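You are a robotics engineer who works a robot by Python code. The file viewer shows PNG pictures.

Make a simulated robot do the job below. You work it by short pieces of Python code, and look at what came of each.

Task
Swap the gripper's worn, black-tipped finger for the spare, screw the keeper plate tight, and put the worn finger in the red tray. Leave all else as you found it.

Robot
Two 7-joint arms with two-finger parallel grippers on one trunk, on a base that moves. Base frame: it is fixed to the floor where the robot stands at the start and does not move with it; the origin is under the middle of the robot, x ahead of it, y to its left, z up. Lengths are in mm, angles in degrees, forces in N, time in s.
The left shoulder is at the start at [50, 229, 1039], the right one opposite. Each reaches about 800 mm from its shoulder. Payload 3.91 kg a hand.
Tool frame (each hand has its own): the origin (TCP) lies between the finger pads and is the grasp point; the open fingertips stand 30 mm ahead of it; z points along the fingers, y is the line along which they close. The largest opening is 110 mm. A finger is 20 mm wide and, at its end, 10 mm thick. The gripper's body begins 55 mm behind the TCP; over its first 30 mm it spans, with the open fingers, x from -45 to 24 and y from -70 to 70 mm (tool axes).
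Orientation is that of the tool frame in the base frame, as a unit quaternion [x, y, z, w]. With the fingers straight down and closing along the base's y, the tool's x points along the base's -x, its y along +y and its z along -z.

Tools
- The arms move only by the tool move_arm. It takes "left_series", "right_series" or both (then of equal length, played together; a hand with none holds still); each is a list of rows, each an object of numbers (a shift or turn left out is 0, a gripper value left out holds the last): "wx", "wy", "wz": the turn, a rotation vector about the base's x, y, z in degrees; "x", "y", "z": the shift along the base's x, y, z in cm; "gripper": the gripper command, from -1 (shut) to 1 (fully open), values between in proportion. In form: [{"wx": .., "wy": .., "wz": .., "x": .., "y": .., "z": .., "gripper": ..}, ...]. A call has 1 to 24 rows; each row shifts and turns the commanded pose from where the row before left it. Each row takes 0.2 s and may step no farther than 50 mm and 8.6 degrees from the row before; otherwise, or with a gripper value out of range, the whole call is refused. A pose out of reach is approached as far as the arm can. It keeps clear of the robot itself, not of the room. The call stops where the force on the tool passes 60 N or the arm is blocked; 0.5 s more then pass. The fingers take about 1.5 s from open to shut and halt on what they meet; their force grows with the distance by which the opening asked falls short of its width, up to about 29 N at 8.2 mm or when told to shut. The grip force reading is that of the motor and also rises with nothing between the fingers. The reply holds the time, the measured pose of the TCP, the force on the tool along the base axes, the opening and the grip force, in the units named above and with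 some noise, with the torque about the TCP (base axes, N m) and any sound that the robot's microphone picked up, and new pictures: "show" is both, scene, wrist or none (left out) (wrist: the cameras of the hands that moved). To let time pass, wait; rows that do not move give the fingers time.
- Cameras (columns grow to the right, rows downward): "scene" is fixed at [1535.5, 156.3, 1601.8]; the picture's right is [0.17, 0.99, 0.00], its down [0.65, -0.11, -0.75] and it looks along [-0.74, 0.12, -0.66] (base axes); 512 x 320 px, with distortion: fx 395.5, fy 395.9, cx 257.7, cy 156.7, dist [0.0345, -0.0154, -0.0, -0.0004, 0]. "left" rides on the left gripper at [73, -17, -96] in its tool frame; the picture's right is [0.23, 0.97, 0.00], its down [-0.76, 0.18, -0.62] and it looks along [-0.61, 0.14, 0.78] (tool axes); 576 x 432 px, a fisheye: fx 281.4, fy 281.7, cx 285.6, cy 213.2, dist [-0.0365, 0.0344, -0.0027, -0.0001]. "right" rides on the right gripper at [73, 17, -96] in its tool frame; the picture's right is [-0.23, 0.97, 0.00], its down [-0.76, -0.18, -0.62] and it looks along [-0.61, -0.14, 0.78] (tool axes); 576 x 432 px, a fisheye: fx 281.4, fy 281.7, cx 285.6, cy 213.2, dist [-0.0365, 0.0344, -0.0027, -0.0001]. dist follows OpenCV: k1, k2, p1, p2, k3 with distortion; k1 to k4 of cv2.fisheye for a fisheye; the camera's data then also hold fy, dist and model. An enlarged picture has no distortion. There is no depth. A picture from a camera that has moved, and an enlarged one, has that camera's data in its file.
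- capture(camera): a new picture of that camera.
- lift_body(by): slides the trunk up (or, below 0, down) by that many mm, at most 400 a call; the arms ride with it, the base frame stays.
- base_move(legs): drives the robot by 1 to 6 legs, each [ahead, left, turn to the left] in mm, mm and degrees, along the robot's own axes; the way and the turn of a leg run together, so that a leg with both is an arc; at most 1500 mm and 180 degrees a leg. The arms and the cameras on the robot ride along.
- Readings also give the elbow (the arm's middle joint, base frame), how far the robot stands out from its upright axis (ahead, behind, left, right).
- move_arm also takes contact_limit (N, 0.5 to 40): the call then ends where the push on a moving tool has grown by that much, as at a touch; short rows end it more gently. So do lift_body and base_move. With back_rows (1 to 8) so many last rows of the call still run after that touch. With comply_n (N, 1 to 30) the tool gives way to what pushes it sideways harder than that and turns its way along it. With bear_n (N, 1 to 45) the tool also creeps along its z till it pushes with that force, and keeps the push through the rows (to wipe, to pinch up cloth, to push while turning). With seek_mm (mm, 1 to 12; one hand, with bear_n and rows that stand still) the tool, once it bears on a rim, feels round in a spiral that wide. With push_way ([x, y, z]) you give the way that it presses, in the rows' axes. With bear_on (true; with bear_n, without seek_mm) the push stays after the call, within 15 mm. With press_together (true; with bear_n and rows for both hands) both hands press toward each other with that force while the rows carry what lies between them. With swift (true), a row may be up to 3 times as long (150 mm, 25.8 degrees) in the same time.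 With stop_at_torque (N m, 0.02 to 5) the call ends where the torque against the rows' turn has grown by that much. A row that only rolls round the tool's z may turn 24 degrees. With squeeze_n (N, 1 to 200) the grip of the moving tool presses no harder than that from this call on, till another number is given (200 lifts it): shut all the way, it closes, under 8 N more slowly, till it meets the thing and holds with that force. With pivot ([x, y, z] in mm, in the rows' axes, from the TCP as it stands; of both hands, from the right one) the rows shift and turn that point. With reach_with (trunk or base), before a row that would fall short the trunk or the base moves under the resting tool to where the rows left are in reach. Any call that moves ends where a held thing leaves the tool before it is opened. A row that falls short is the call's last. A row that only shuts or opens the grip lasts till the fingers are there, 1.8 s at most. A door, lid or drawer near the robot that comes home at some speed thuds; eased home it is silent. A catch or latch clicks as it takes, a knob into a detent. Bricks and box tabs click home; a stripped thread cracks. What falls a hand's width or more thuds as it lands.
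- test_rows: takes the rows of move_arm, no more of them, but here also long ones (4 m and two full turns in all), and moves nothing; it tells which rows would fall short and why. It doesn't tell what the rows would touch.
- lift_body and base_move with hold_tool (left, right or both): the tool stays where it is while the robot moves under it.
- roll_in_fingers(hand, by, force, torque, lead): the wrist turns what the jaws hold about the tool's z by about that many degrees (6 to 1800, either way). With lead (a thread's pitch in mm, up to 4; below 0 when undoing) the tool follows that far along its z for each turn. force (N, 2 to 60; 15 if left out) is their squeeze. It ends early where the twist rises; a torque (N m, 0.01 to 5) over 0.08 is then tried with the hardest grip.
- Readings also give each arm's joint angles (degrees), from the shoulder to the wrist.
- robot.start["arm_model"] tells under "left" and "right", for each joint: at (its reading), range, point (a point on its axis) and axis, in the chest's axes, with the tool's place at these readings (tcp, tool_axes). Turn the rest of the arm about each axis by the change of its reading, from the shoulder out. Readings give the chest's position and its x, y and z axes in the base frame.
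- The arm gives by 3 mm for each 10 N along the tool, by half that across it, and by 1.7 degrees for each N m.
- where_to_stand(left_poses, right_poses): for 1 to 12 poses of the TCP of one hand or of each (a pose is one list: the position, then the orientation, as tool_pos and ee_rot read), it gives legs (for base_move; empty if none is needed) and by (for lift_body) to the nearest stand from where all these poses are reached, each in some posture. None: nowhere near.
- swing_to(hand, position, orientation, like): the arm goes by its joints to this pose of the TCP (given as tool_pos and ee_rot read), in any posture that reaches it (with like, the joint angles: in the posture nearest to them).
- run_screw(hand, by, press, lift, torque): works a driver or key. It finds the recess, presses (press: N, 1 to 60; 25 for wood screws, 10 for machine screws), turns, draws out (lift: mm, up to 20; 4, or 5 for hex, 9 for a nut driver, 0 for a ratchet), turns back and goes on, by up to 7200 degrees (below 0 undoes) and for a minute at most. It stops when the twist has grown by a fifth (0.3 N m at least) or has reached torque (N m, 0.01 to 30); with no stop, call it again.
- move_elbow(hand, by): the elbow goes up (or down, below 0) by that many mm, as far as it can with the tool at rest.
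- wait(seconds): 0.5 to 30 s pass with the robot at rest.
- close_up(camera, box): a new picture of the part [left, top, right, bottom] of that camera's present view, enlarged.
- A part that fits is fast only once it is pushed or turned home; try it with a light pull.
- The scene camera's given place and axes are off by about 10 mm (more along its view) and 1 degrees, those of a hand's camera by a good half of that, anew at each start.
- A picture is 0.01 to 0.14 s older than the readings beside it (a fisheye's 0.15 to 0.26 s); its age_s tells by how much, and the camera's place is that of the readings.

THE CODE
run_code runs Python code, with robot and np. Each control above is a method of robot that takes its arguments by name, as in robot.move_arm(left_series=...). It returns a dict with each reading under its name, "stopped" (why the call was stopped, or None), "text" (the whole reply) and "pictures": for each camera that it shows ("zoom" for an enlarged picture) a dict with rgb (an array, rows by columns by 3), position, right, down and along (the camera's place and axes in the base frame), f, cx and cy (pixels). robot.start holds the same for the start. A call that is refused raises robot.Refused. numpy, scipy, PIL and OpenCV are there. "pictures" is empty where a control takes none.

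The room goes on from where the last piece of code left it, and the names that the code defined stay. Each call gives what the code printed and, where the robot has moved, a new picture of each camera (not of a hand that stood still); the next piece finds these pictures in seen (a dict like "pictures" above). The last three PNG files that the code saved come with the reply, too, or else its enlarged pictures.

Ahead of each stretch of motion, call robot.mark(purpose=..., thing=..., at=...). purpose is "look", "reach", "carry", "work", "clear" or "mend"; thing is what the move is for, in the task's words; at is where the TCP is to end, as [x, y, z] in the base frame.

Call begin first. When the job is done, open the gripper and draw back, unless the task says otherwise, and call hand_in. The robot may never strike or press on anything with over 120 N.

Request:
begin()

```text
The code runs in /workdir/runs/start0.
time_s: 0.0
left_tool_pos: [476.7, 119.6, 1115.0]
left_ee_rot: [0.0, 1.0, 0.0, 0.0]
left_ft_force: [-0.1, -0.7, -0.4]
left_moment: [0.0, 0.02, 0.0]
left_gripper_width: 110.2
left_grasp_force: 0.1
left_joint angles: [123.1, 23.6, -92.1, 73.0, -63.4, 109.0, -126.6]
left_elbow: [295.3, 333.9, 1198.0]
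right_tool_pos: [352.5, -11.1, 1113.8]
right_ee_rot: [0.0, 1.0, -0.001, 0.0]
right_ft_force: [-0.8, 0.3, 0.2]
right_moment: [-0.01, -0.01, -0.01]
right_gripper_width: 110.2
right_grasp_force: 0.0
right_joint angles: [113.5, 12.5, -67.5, 90.7, -64.2, 115.2, -91.2]
right_elbow: [326.0, -276.2, 1166.8]
trunk travel left (down, up): [-259.0, 244.0]
robot x, y, heading: [-0.1, 1.5, -0.2]
stands out: [524.0, 295.0, 398.0, 342.0]
chest position: [0.9, 0.1, 1038.9]
chest axes: [[1.0, 0.0, 0.0], [0.0, 1.0, 0.0], [0.0, 0.0, 1.0]]
at 0 s; pictures: scene, right, left
```

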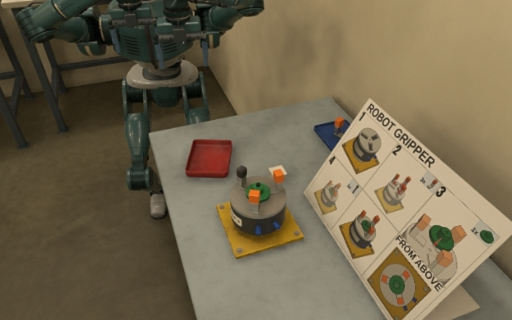

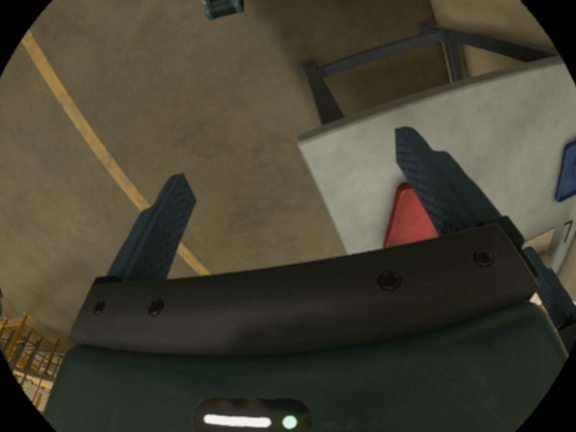

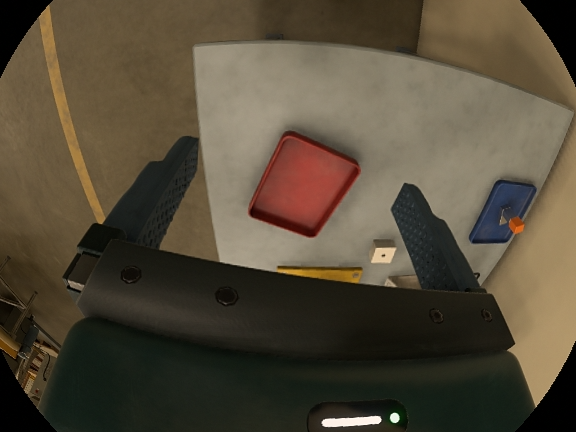

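```python
from PIL import Image
def save(p,n): Image.fromarray(p['rgb']).save(n)
print(robot.start.keys())
a=robot.close_up(camera='scene',box=[200,150,320,260]); print(a['text']); save(a['pictures']['zoom'],'z1.png')
b=robot.close_up(camera='scene',box=[295,90,512,320]); save(b['pictures']['zoom'],'z2.png')
c=robot.close_up(camera='scene',box=[300,105,370,160]); save(c['pictures']['zoom'],'z3.png')
print({k:v for k,v in a['pictures']['zoom'].items() if k!='rgb'}, a['pictures']['zoom']['rgb'].shape)
for k,p in robot.start['pictures'].items(): print(k,{k:v for k,v in p.items() if k!='rgb'})
print(robot.start['arm_model'])
```

```text
dict_keys(['stopped', 'text', 'time_s', 'left_tool_pos', 'left_ee_rot', 'left_ft_force', 'left_moment', 'left_gripper_width', 'left_grasp_force', 'left_joint angles', 'left_elbow', 'right_tool_pos', 'right_ee_rot', 'right_ft_force', 'right_moment', 'right_gripper_width', 'right_grasp_force', 'right_joint angles', 'right_elbow', 'trunk travel left (down, up)', 'robot x, y, heading', 'stands out', 'chest position', 'chest axes', 'pictures', 'arm_model'])
2.92 times; it has an f, cx and cy of its own
{'position': array([1535.5,  156.3, 1601.8]), 'right': array([0.1655, 0.9862, 0.    ]), 'down': array([ 0.6475, -0.1087, -0.7543]), 'along': array([-0.7439,  0.1248, -0.6565]), 'f': 1153.8, 'cx': 249.1, 'cy': 19.4, 'age_s': 0.059} (320, 512, 3)
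scene {'position': array([1535.5,  156.3, 1601.8]), 'right': array([0.1655, 0.9862, 0.    ]), 'down': array([ 0.6475, -0.1087, -0.7543]), 'along': array([-0.7439,  0.1248, -0.6565]), 'f': 395.5, 'cx': 257.7, 'cy': 156.7, 'fy': 395.9, 'dist': array([ 0.0345, -0.0154, -0.    , -0.0004,  0.    ]), 'model': 'radial', 'age_s': 0.059}
right {'position': array([ 278.5,    4.8, 1208.9]), 'right': array([0.2274, 0.9738, 0.0014]), 'down': array([ 0.7616, -0.1788,  0.6229]), 'along': array([ 0.6068, -0.1406, -0.7824]), 'f': 281.4, 'cx': 285.6, 'cy': 213.2, 'fy': 281.7, 'dist': array([-0.0365,  0.0344, -0.0027, -0.0001]), 'model': 'fisheye', 'age_s': 0.24}
left {'position': array([ 404.5,  103.5, 1209.6]), 'right': array([-0.2275,  0.9738, -0.0012]), 'down': array([0.7622, 0.1787, 0.6222]), 'along': array([ 0.6062,  0.1406, -0.7828]), 'f': 281.4, 'cx': 285.6, 'cy': 213.2, 'fy': 281.7, 'dist': array([-0.0365,  0.0344, -0.0027, -0.0001]), 'model': 'fisheye', 'age_s': 0.236}
{'left': {'at': [123.1, 23.61, -92.09, 73.05, -63.37, 108.97, -126.59], 'range': [[-66.0, 170.0], [-23.0, 147.0], [-147.0, 147.0], [2.0, 144.0], [-164.0, 164.0], [-115.0, 115.0], [-172.0, 172.0]], 'point': [[50.0, 164.6, 0.0], [50.0, 229.0, 0.0], [121.4, 266.2, 46.5], [295.1, 334.8, 158.9], [361.8, 275.0, 198.6], [476.8, 120.1, 265.1], [476.8, 120.1, 210.1]], 'axis': [[0.0, -1.0, 0.0], [-0.5461, 0.0, 0.8377], [-0.7676, -0.4005, -0.5004], [0.5335, 0.0335, -0.8451], [-0.5636, 0.7591, -0.3257], [0.8029, 0.5961, 0.0], [-0.0004, 0.0005, 1.0]], 'slides': [False, False, False, False, False, False, False], 'tcp': [476.8, 120.0, 75.1], 'tool_axes': [[-1.0, 0.0, -0.0004], [0.0, 1.0, -0.0005], [0.0004, -0.0005, -1.0]]}, 'right': {'at': [113.48, 12.46, -67.51, 90.65, -64.21, 115.16, -91.25], 'range': [[-66.0, 170.0], [-23.0, 147.0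], [-147.0, 147.0], [2.0, 144.0], [-164.0, 164.0], [-115.0, 115.0], [-172.0, 172.0]], 'point': [[50.0, -164.6, 0.0], [50.0, -229.0, 0.0], [133.3, -249.1, 36.2], [328.3, -277.8, 129.2], [348.1, -195.1, 177.9], [352.2, -10.6, 264.8], [352.3, -10.5, 209.8]], 'axis': [[0.0, -1.0, 0.0], [0.3984, 0.0, -0.9172], [0.8956, -0.2157, 0.389], [-0.4437, -0.3735, 0.8146], [0.0202, 0.9046, 0.4258], [-0.9997, 0.0224, -0.0001], [0.0002, 0.0007, -1.0]], 'slides': [False, False, False, False, False, False, False], 'tcp': [352.3, -10.4, 74.8], 'tool_axes': [[-1.0, 0.0006, -0.0002], [0.0006, 1.0, 0.0007], [0.0002, 0.0007, -1.0]]}}
at 0 s; pictures: z1.png, z2.png, z3.png
```

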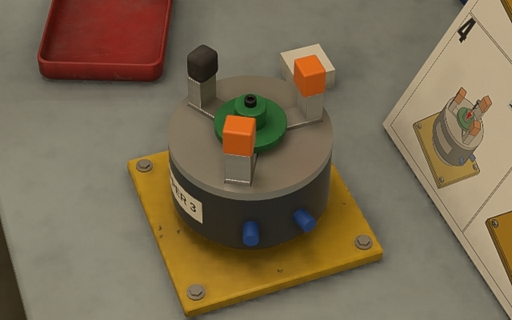

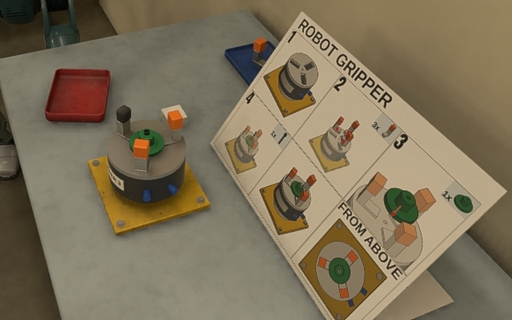

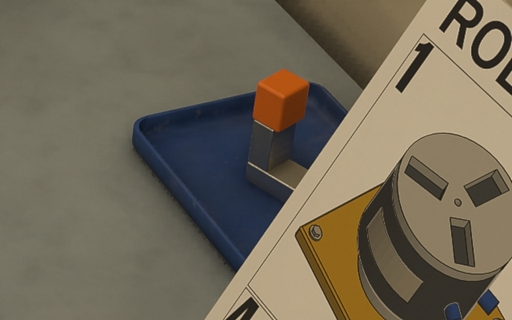

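```python
def zoom(cam,box,name=None,up=2):
    r=robot.close_up(camera=cam,box=box); p=r['pictures']['zoom']
    if name:
        im=Image.fromarray(p['rgb']); im=im.resize((im.width*up,im.height*up),Image.LANCZOS); im.save(name)
    return p
zoom('scene',[365,155,450,215],'z1.png')
zoom('scene',[305,160,385,260],'z2.png')
zoom('scene',[400,200,505,290],'z3.png')
```

```text
at 0 s; pictures: z1.png, z2.png, z3.png
```

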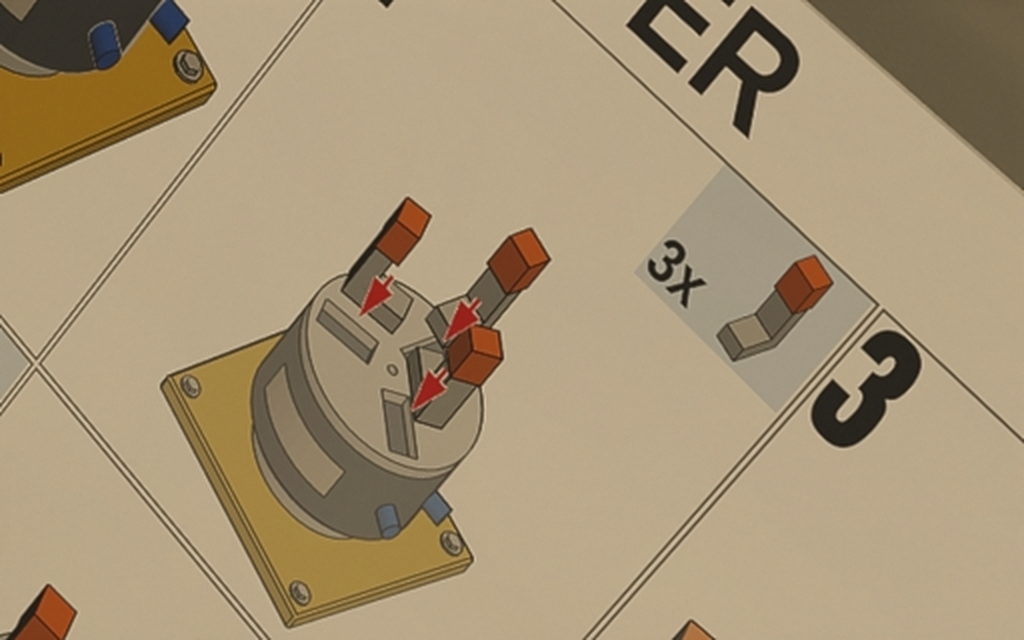

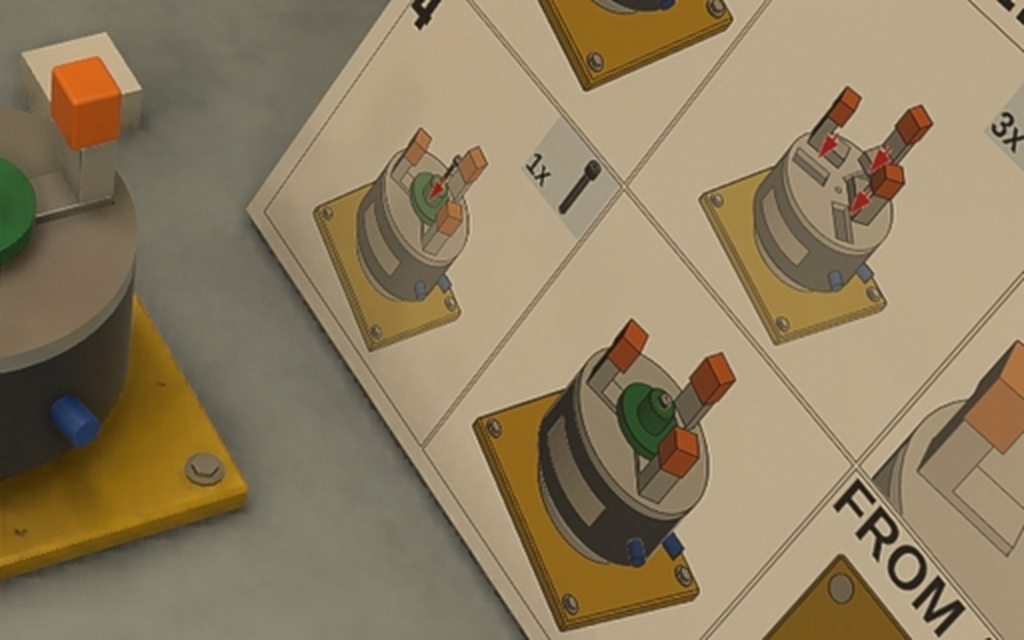

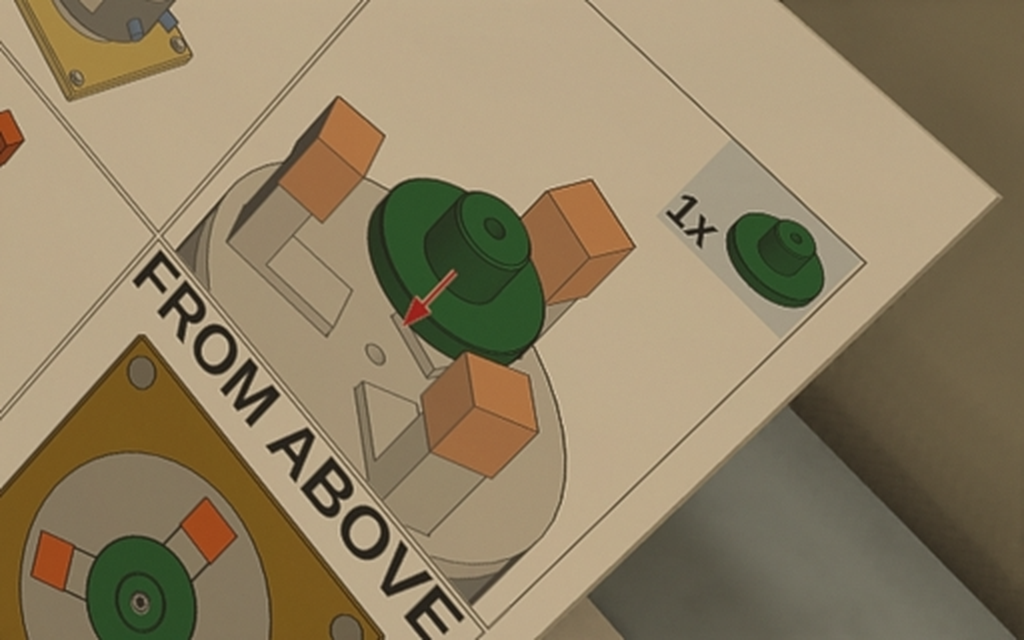

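```python
pz1=zoom('scene',[222,158,298,210],'z1.png')
pz2=zoom('left',[470,175,550,250],'z2.png')
pz3=zoom('left',[350,225,430,285],'z3.png')
```

```text
at 0 s; pictures: z1.png, z2.png, z3.png
```

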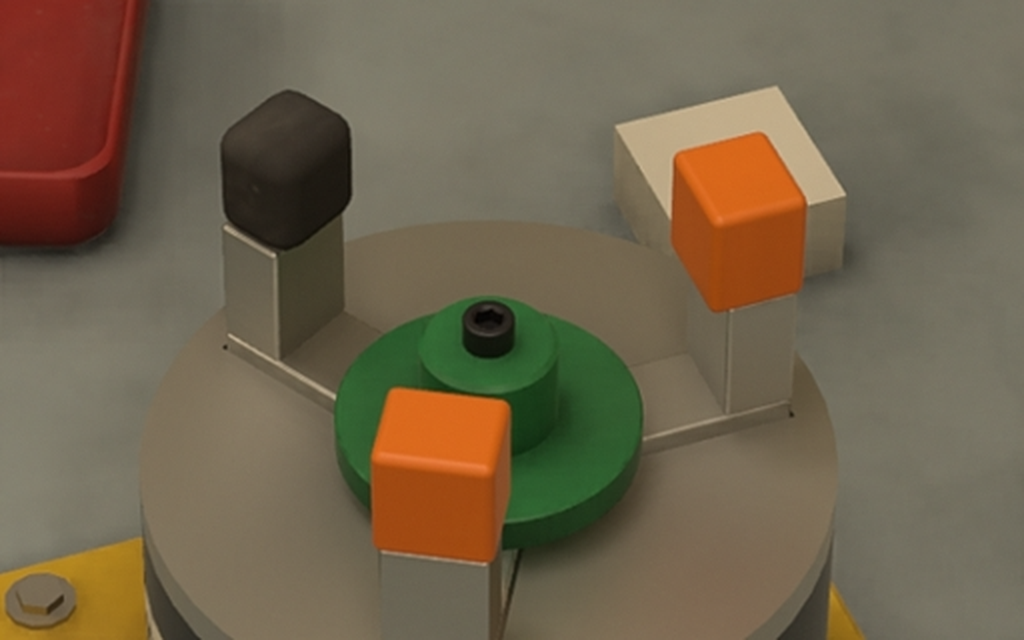

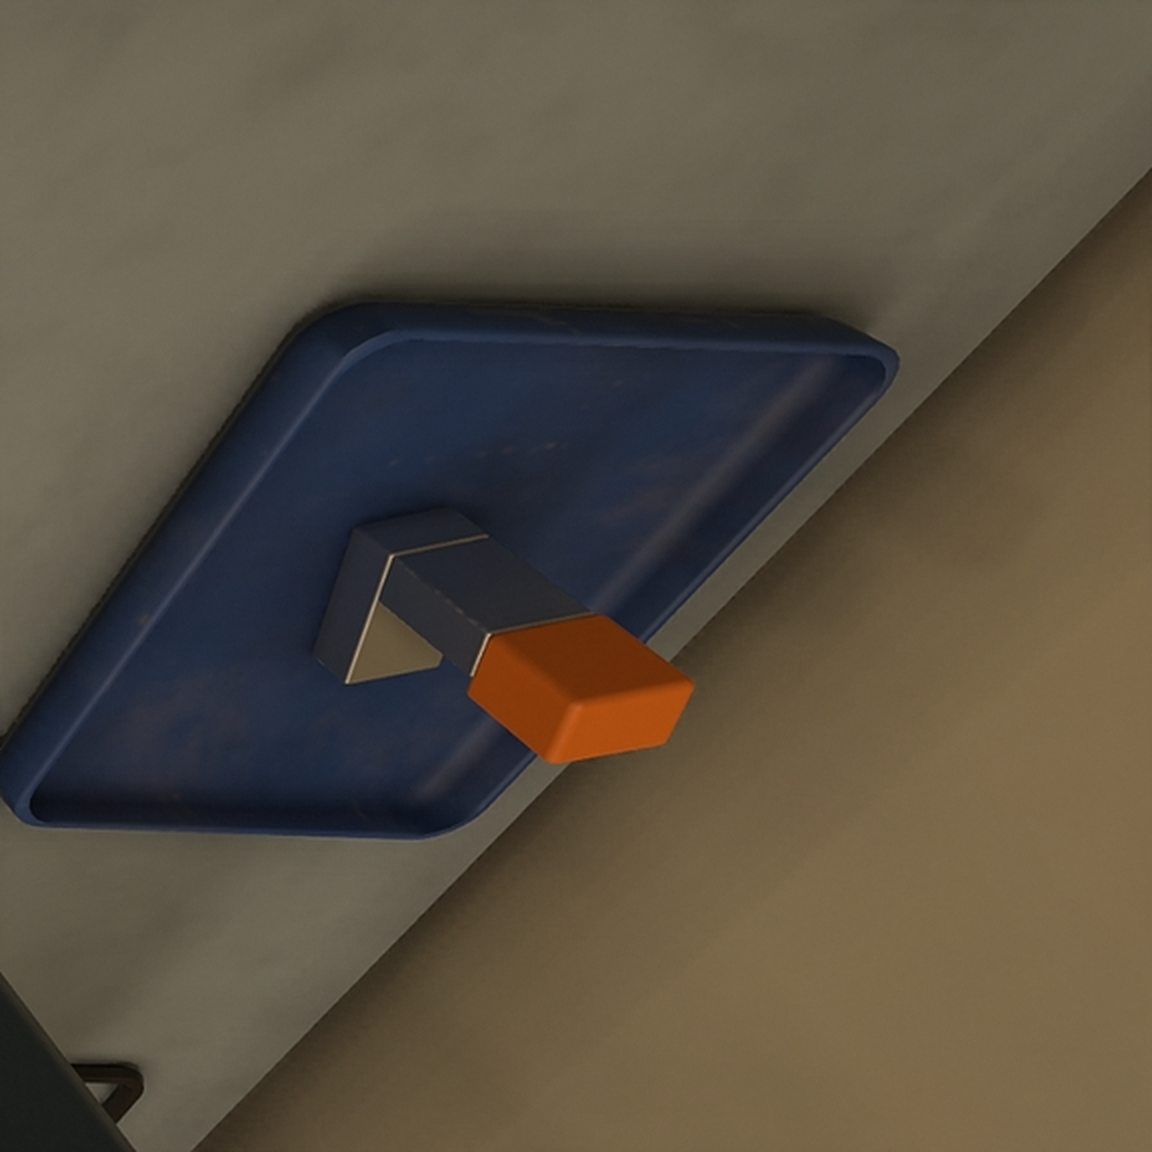

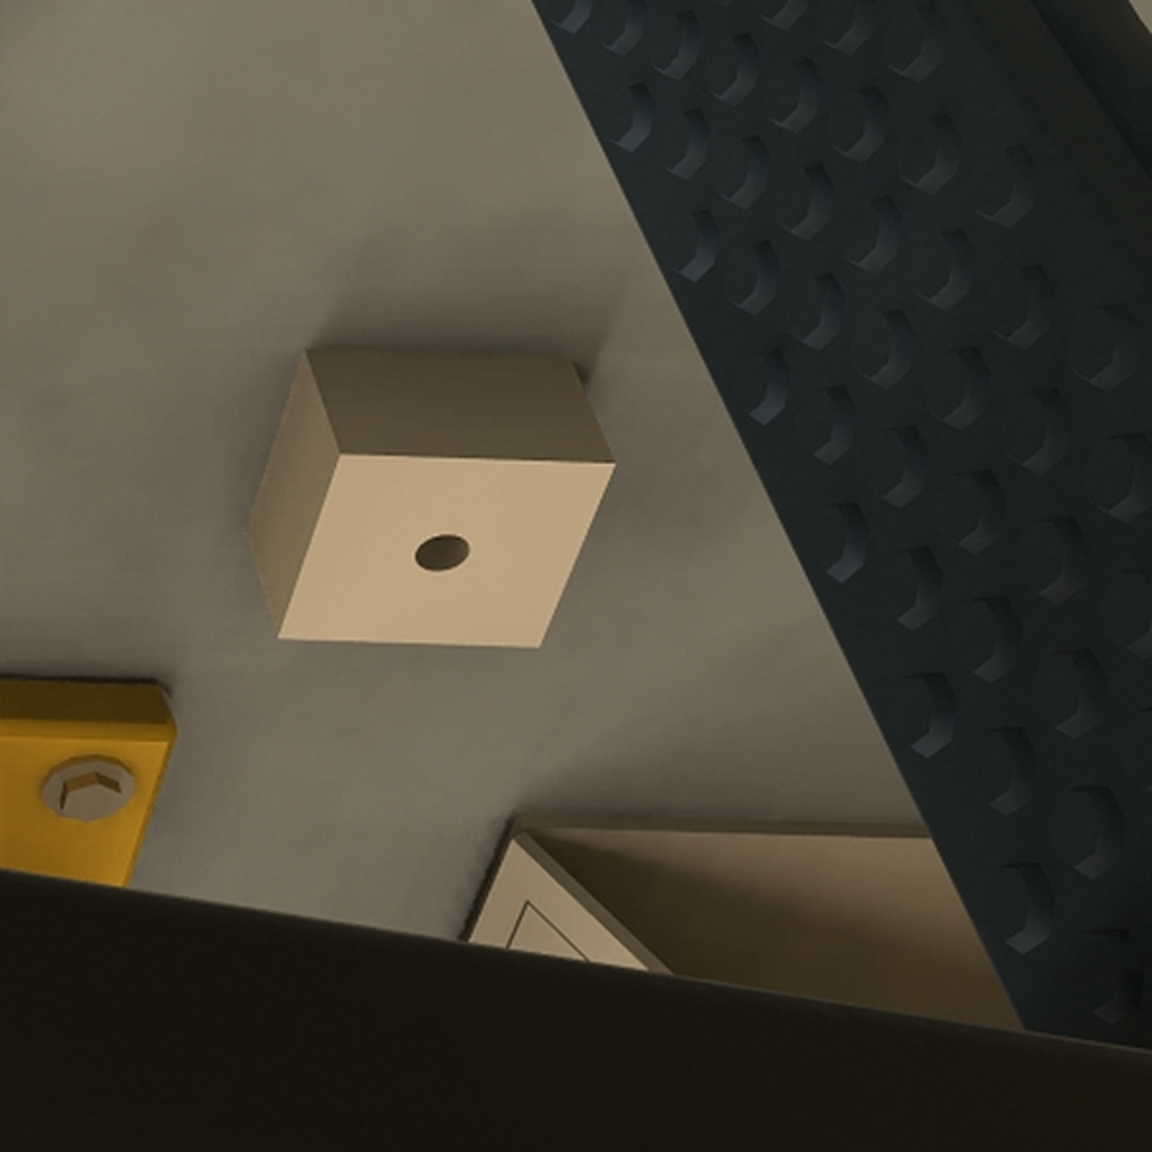

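```python
import cv2
from scipy.spatial.transform import Rotation as Rot
def ray(p,u,v):
    m=p.get('model')
    K=np.array([[p['f'],0,p['cx']],[0,p.get('fy',p['f']),p['cy']],[0,0,1.]])
    pt=np.array([[[u,v]]],float)
    if m=='fisheye': x,y=cv2.fisheye.undistortPoints(pt,K,np.array(p['dist'],float).reshape(4,1))[0,0]
    elif m=='radial': x,y=cv2.undistortPoints(pt,K,np.array(p['dist'],float))[0,0]
    else: x,y=(u-p['cx'])/p['f'],(v-p['cy'])/p['f']
    d=x*np.array(p['right'])+y*np.array(p['down'])+np.array(p['along'])
    return np.array(p['position'],float),d/np.linalg.norm(d)
def proj(p,X):
    X=np.atleast_2d(np.array(X,float))-p['position']
    c=np.stack([X@p['right'],X@p['down'],X@p['along']],1)
    m=p.get('model')
    K=np.array([[p['f'],0,p['cx']],[0,p.get('fy',p['f']),p['cy']],[0,0,1.]])
    if m=='fisheye': o=cv2.fisheye.projectPoints(c.reshape(-1,1,3),np.zeros(3),np.zeros(3),K,np.array(p['dist'],float).reshape(4,1))[0].reshape(-1,2)
    elif m=='radial': o=cv2.projectPoints(c,np.zeros(3),np.zeros(3),K,np.array(p['dist'],float))[0].reshape(-1,2)
    else: o=np.stack([p['cx']+p['f']*c[:,0]/c[:,2],p['cy']+p['f']*c[:,1]/c[:,2]],1)
    return o
def onz(p,u,v,z):
    o,d=ray(p,u,v); return o+d*(z-o[2])/d[2]
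def tri(obs):
    A=np.zeros((3,3));b=np.zeros(3);rs=[]
    for p,u,v in obs:
        o,d=ray(p,u,v);M=np.eye(3)-np.outer(d,d);A+=M;b+=M@o;rs.append((o,M))
    X=np.linalg.solve(A,b); return X,[round(float(np.linalg.norm(M@(X-o))),2) for o,M in rs]
def h(u,v,up=2): return ((u+.5)/up-.5,(v+.5)/up-.5)
np.set_printoptions(precision=2,suppress=True)
S0=robot.start['pictures']
for p in (pz1,pz2,pz3): print({k:v for k,v in p.items() if k!='rgb'})
pz4=zoom('left',[440,245,510,315],'z1.png')
pz5=zoom('right',[480,130,576,310],'z2.png')
pz6=zoom('scene',[130,80,400,320],'z3.png')
# white block corners
print(tri([(pz1,*h(615,127)),(pz3,*h(340,455))]))
print(tri([(pz1,*h(778,87)),(pz3,*h(614,464))]))
print(tri([(pz1,*h(845,195)),(pz3,*h(540,647))]))
print(tri([(S0['scene'],149,133),(S0['left'],194,45),(S0['right'],299,140)]))
print(tri([(S0['left'],194,45),(S0['right'],299,140)]))
```

```text
{'position': array([1535.5,  156.3, 1601.8]), 'right': array([0.17, 0.99, 0.  ]), 'down': array([ 0.65, -0.11, -0.75]), 'along': array([-0.74,  0.12, -0.66]), 'f': 2438.5, 'cx': 241.8, 'cy': -8.2, 'age_s': 0.059}
{'position': array([ 404.5,  103.5, 1209.6]), 'right': array([-0.23,  0.97, -0.  ]), 'down': array([0.76, 0.18, 0.62]), 'along': array([ 0.61,  0.14, -0.78]), 'f': 925.2, 'cx': -720.7, 'cy': 291.5, 'age_s': 0.236}
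{'position': array([ 404.5,  103.5, 1209.6]), 'right': array([-0.23,  0.97, -0.  ]), 'down': array([0.76, 0.18, 0.62]), 'along': array([ 0.61,  0.14, -0.78]), 'f': 1642.0, 'cx': -383.4, 'cy': 14.6, 'age_s': 0.236}
(array([724.71, 336.78, 848.51]), [16.55, 16.55])
(array([715.87, 377.  , 848.91]), [17.45, 17.45])
(array([755.5 , 384.11, 850.46]), [17.66, 17.66])
(array([454.63, -19.43, 803.82]), [5.62, 1.87, 4.98])
(array([451.06, -14.53, 815.46]), [0.71, 0.71])
at 0 s; pictures: z1.png, z2.png, z3.png
```

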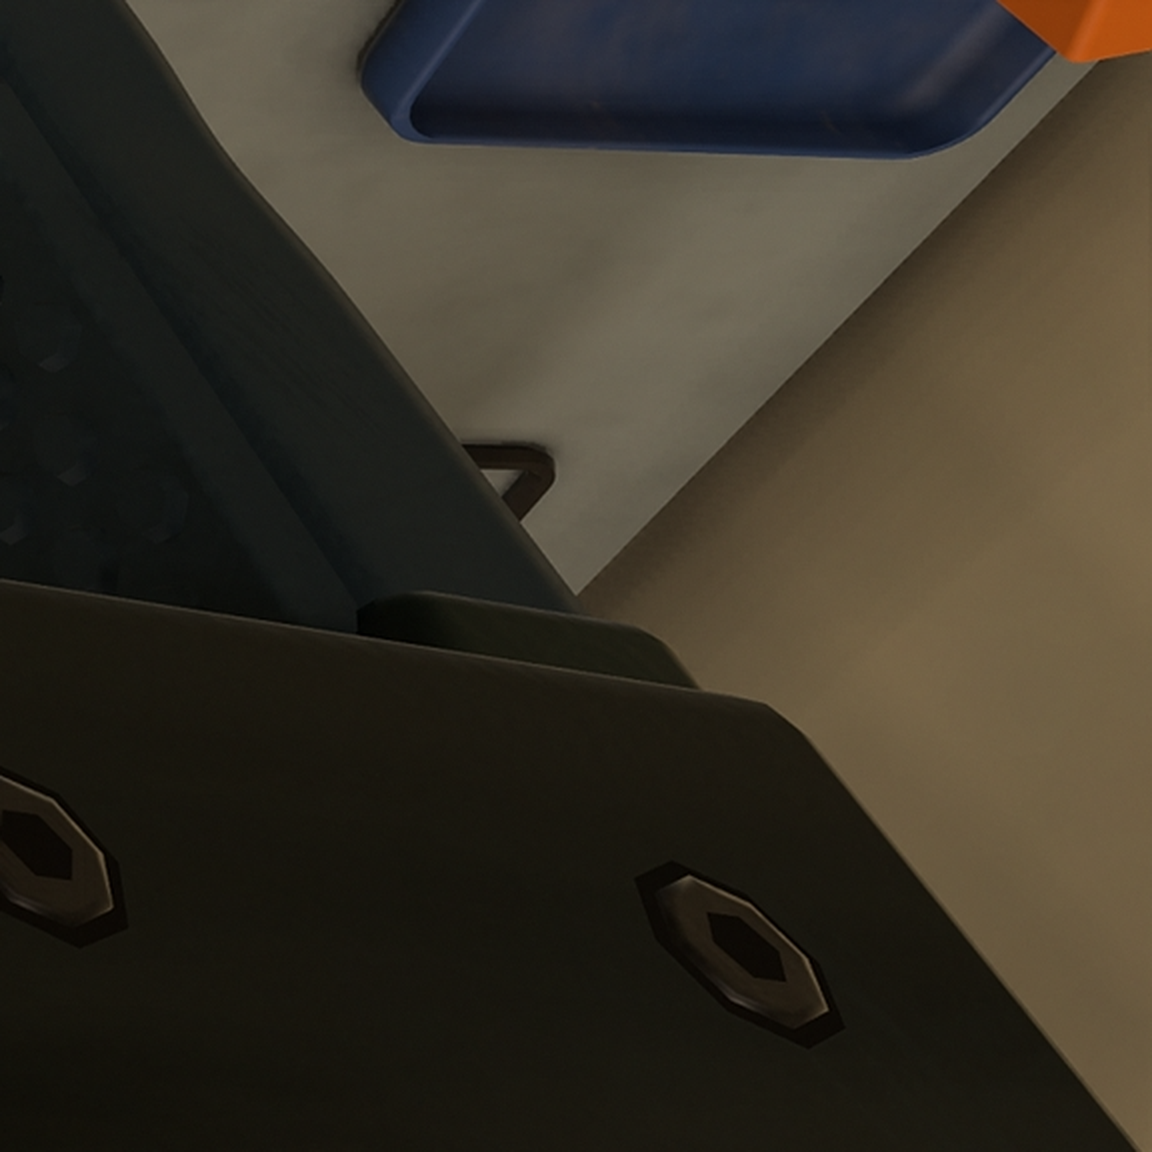

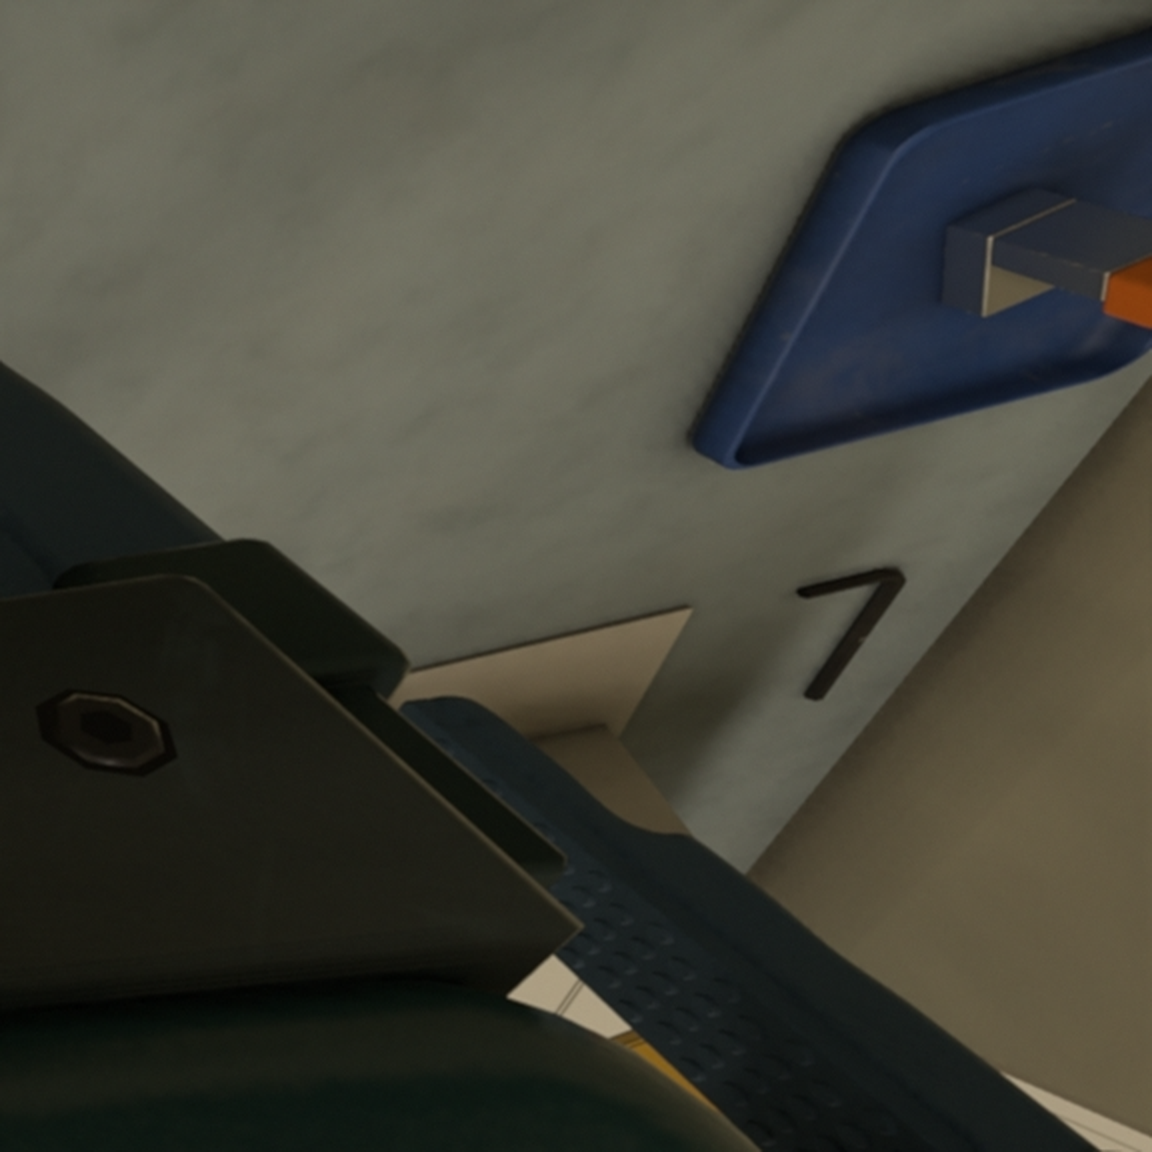

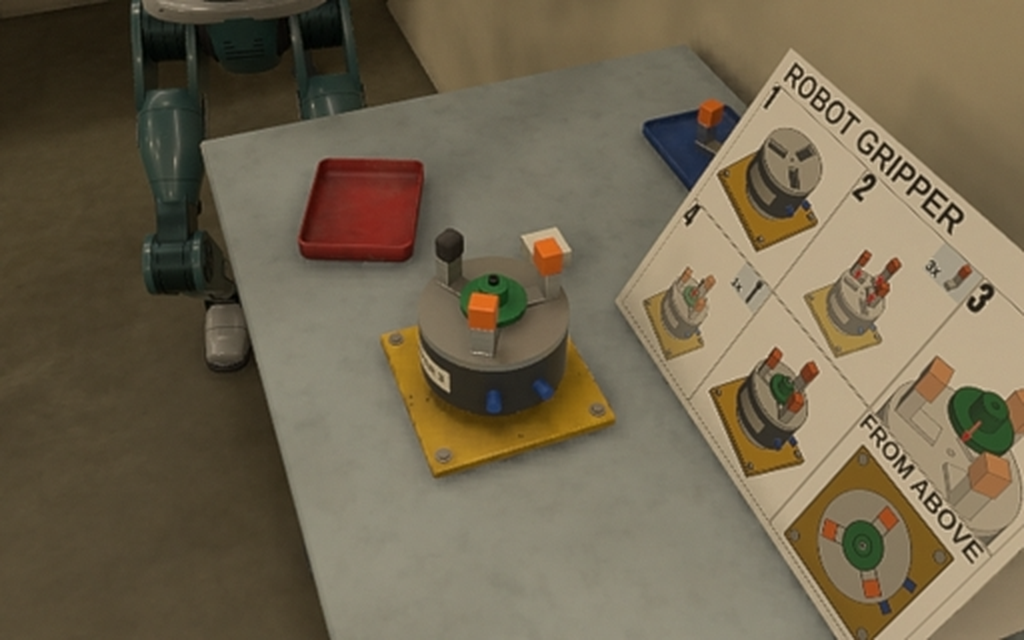

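```python
sc,L0,R0=S0['scene'],S0['left'],S0['right']
print('key bend',tri([(pz4,*h(543,460)),(pz5,*h(897,577))]))
print('spare foot corner top',tri([(pz2,*h(393,556)),(pz5,*h(991,238))]))
print('spare toe corner top',tri([(pz2,*h(348,682)),(pz5,*h(984,315))]))
print('spare foot other',tri([(pz2,*h(488,536)),(pz5,*h(1074,201))]))
print('tbl corner2',tri([(L0,572,112),(sc,333,96)]))
for z in (805,820):
    print('z',z)
    for n,p,u,v in [('c1',L0,194,45),('c2',L0,572,112),('e1',L0,218,262),('c1s',sc,149,133),('c2s',sc,333,96),('e1s',sc,197,319),('wall',sc,511,278),
      ('keyshort',pz5,*h(800,593)),('keybend',pz5,*h(897,577)),('keylong',pz5,*h(813,696)),('boardfootback',pz5,*h(691,607)),('boardfront',pz3,*h(518,820)),('boardfront s',sc,303,192),
      ('red',L0,304,185),('red s',sc,209,160),('blue',L0,503,212),('yellow1',sc,217,207),('yellow2',sc,236,257),('yellow3',sc,303,239),('yellow L',pz3,*h(160,685))]:
        print(n,onz(p,u,v,z))
for z in (900,930,960): print(z,onz(pz1,*h(489,318),z))
for z in (1000,1100,1150): print('board top',z,onz(sc,368,98,z))
```

```text
key bend (array([757.91, 686.59, 854.35]), [0.75, 0.75])
spare foot corner top (array([569.18, 593.15, 856.35]), [1.05, 1.05])
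spare toe corner top (array([605.51, 615.6 , 856.22]), [1.07, 1.07])
spare foot other (array([558.51, 608.54, 857.44]), [1.08, 1.08])
tbl corner2 (array([325.14, 654.12, 816.35]), [20.88, 20.88])
z 805
c1 [452.76 -18.27 805.  ]
c2 [311.6  706.24 805.  ]
e1 [886.3   61.79 805.  ]
c1s [456.67 -24.78 805.  ]
c2s [340.38 640.62 805.  ]
e1s [1117.78   98.55  805.  ]
wall [1136.24  800.96  805.  ]
keyshort [826.2  738.81 805.  ]
keybend [824.41 780.   805.  ]
keylong [922.69 802.32 805.  ]
boardfootback [824.87 689.39 805.  ]
boardfront [851.96 463.97 805.  ]
boardfront s [800.86 407.34 805.  ]
red [650.72 192.81 805.  ]
red s [623.18 159.35 805.  ]
blue [598.11 670.71 805.  ]
yellow1 [816.57 166.5  805.  ]
yellow2 [981.25 197.09 805.  ]
yellow3 [956.67 367.03 805.  ]
yellow L [830.67 380.36 805.  ]
z 820
c1 [450.97 -13.76 820.  ]
c2 [315.05 683.89 820.  ]
e1 [868.44  63.34 820.  ]
c1s [476.98 -21.37 820.  ]
c2s [362.88 631.51 820.  ]
e1s [1125.64   99.64  820.  ]
wall [1143.75  788.82  820.  ]
keyshort [805.86 711.55 820.  ]
keybend [804.14 751.21 820.  ]
keylong [898.76 772.7  820.  ]
boardfootback [804.58 663.96 820.  ]
boardfront [835.38 450.61 820.  ]
boardfront s [814.69 402.61 820.  ]
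red [641.6 189.5 820. ]
red s [640.36 159.3  820.  ]
blue [590.93 649.68 820.  ]
yellow1 [830.1 166.3 820. ]
yellow2 [991.68 196.32 820.  ]
yellow3 [967.57 363.06 820.  ]
yellow L [814.87 370.1  820.  ]
900 [842.36 273.59 900.  ]
930 [871.99 268.58 930.  ]
960 [901.62 263.56 960.  ]
board top 1000 [ 659.2   614.67 1000.  ]
board top 1100 [ 804.81  538.51 1100.  ]
board top 1150 [ 877.62  500.42 1150.  ]
at 0 s; pictures: none, as the robot has not moved
```

```python
st=robot.start
def pose(r,hand): return np.array(r[hand+'_tool_pos'],float),Rot.from_quat(r[hand+'_ee_rot'])
for hd in('left','right'):
    P,Rr=pose(st,hd)
    tips=P+Rr.apply([[0,55,30],[0,-55,30]])
    print(hd,proj(sc,tips),proj(S0[hd],tips))
pa=zoom('scene',[140,15,230,70],'z1.png')
pb=zoom('left',[130,120,230,220],'z2.png')
pc=zoom('left',[370,170,470,270],'z3.png')
```

```text
left [[202.46  51.99]
 [163.09  54.85]] [[379.87 195.76]
 [180.86 156.19]]
right [[156.59  36.95]
 [119.01  39.3 ]] [[390.28 158.35]
 [192.92 197.61]]
at 0 s; pictures: z1.png, z2.png, z3.png
```

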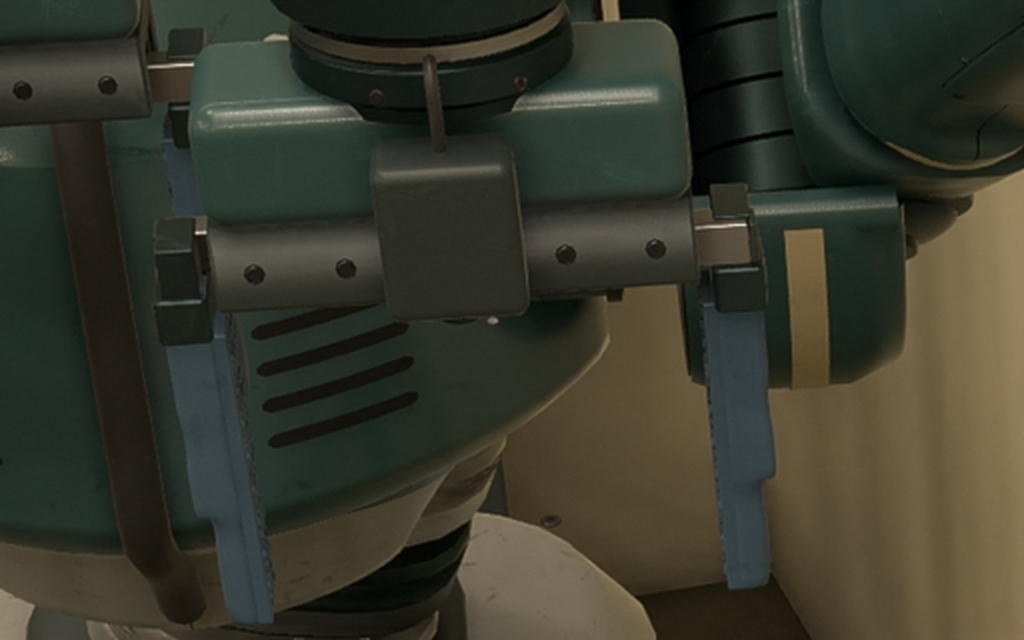

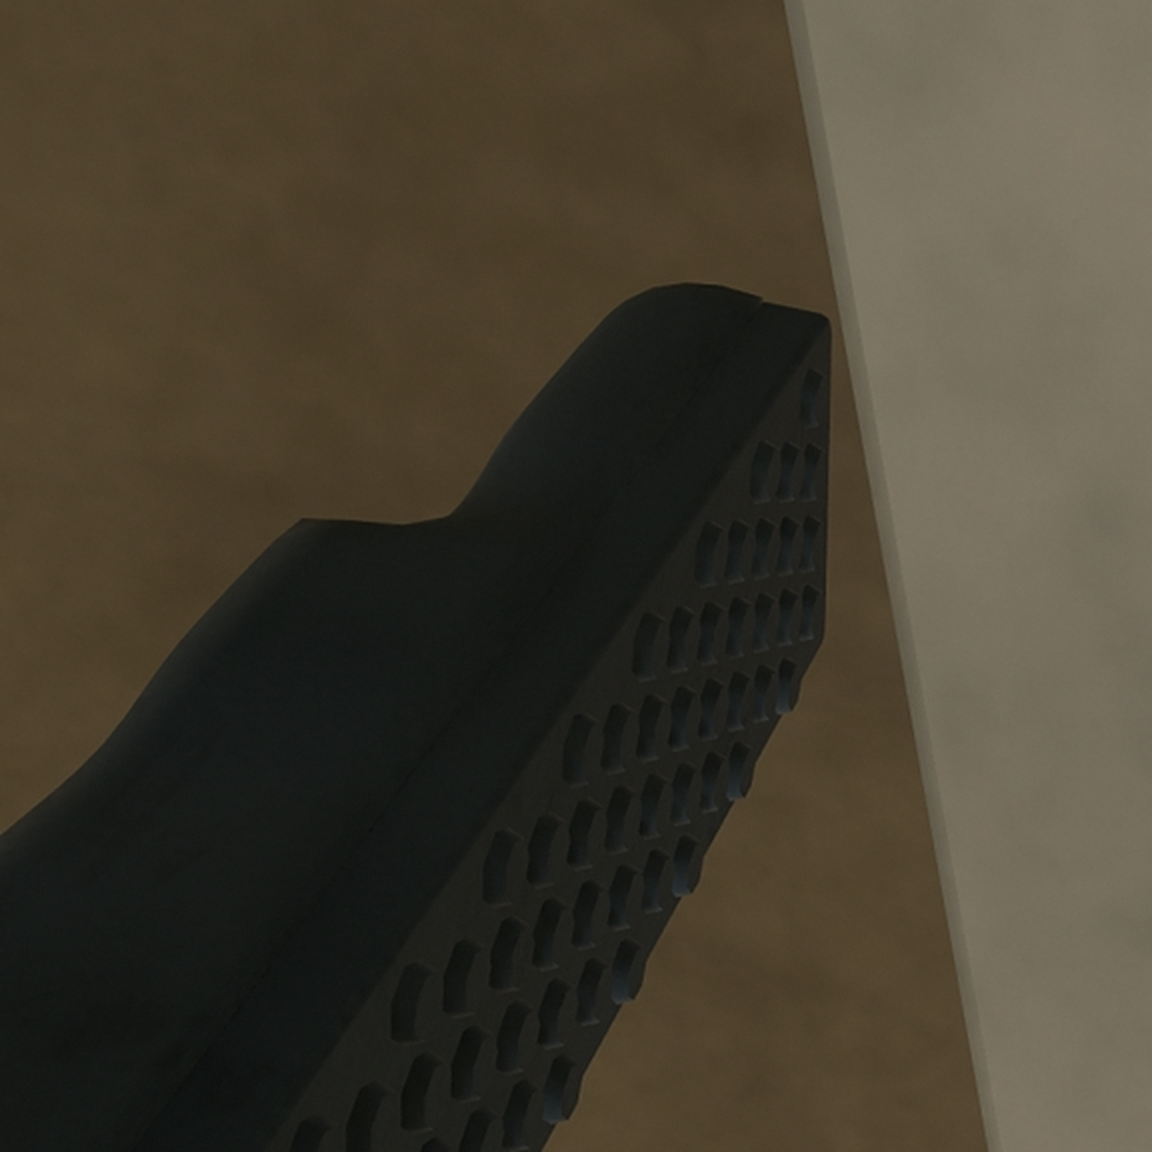

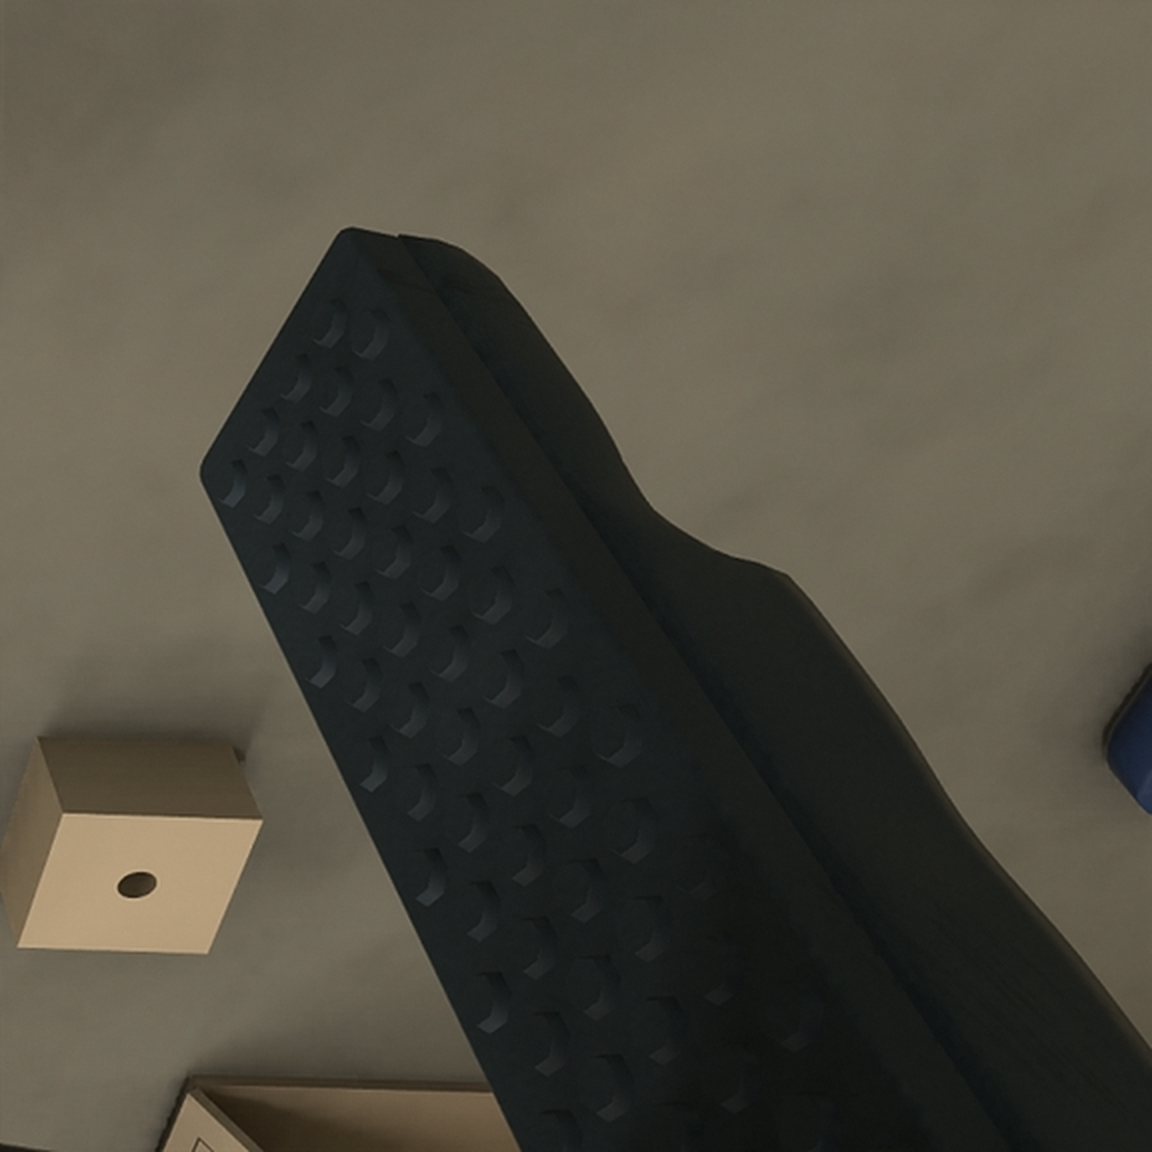

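```python
pd_=zoom('right',[130,160,230,260],'z1.png')
pe=zoom('right',[370,110,470,210],'z2.png')
pf=zoom('scene',[95,5,185,60],'z3.png')
for i in range(4):
    r=robot.capture(camera='left'); print({k:v for k,v in r.items() if k not in('pictures',)}, r['pictures']['left']['position'],r['pictures']['left']['along']*1000)
```

```text
{'stopped': None, 'text': 'taken', 'taken': ''} [ 404.5  103.5 1209.6] [ 606.2  140.6 -782.8]
{'stopped': None, 'text': 'taken', 'taken': ''} [ 404.5  103.5 1209.6] [ 606.2  140.6 -782.8]
{'stopped': None, 'text': 'taken', 'taken': ''} [ 404.5  103.5 1209.6] [ 606.2  140.6 -782.8]
{'stopped': None, 'text': 'taken', 'taken': ''} [ 404.5  103.5 1209.6] [ 606.2  140.6 -782.8]
at 0 s; pictures: z1.png, z2.png, z3.png
```

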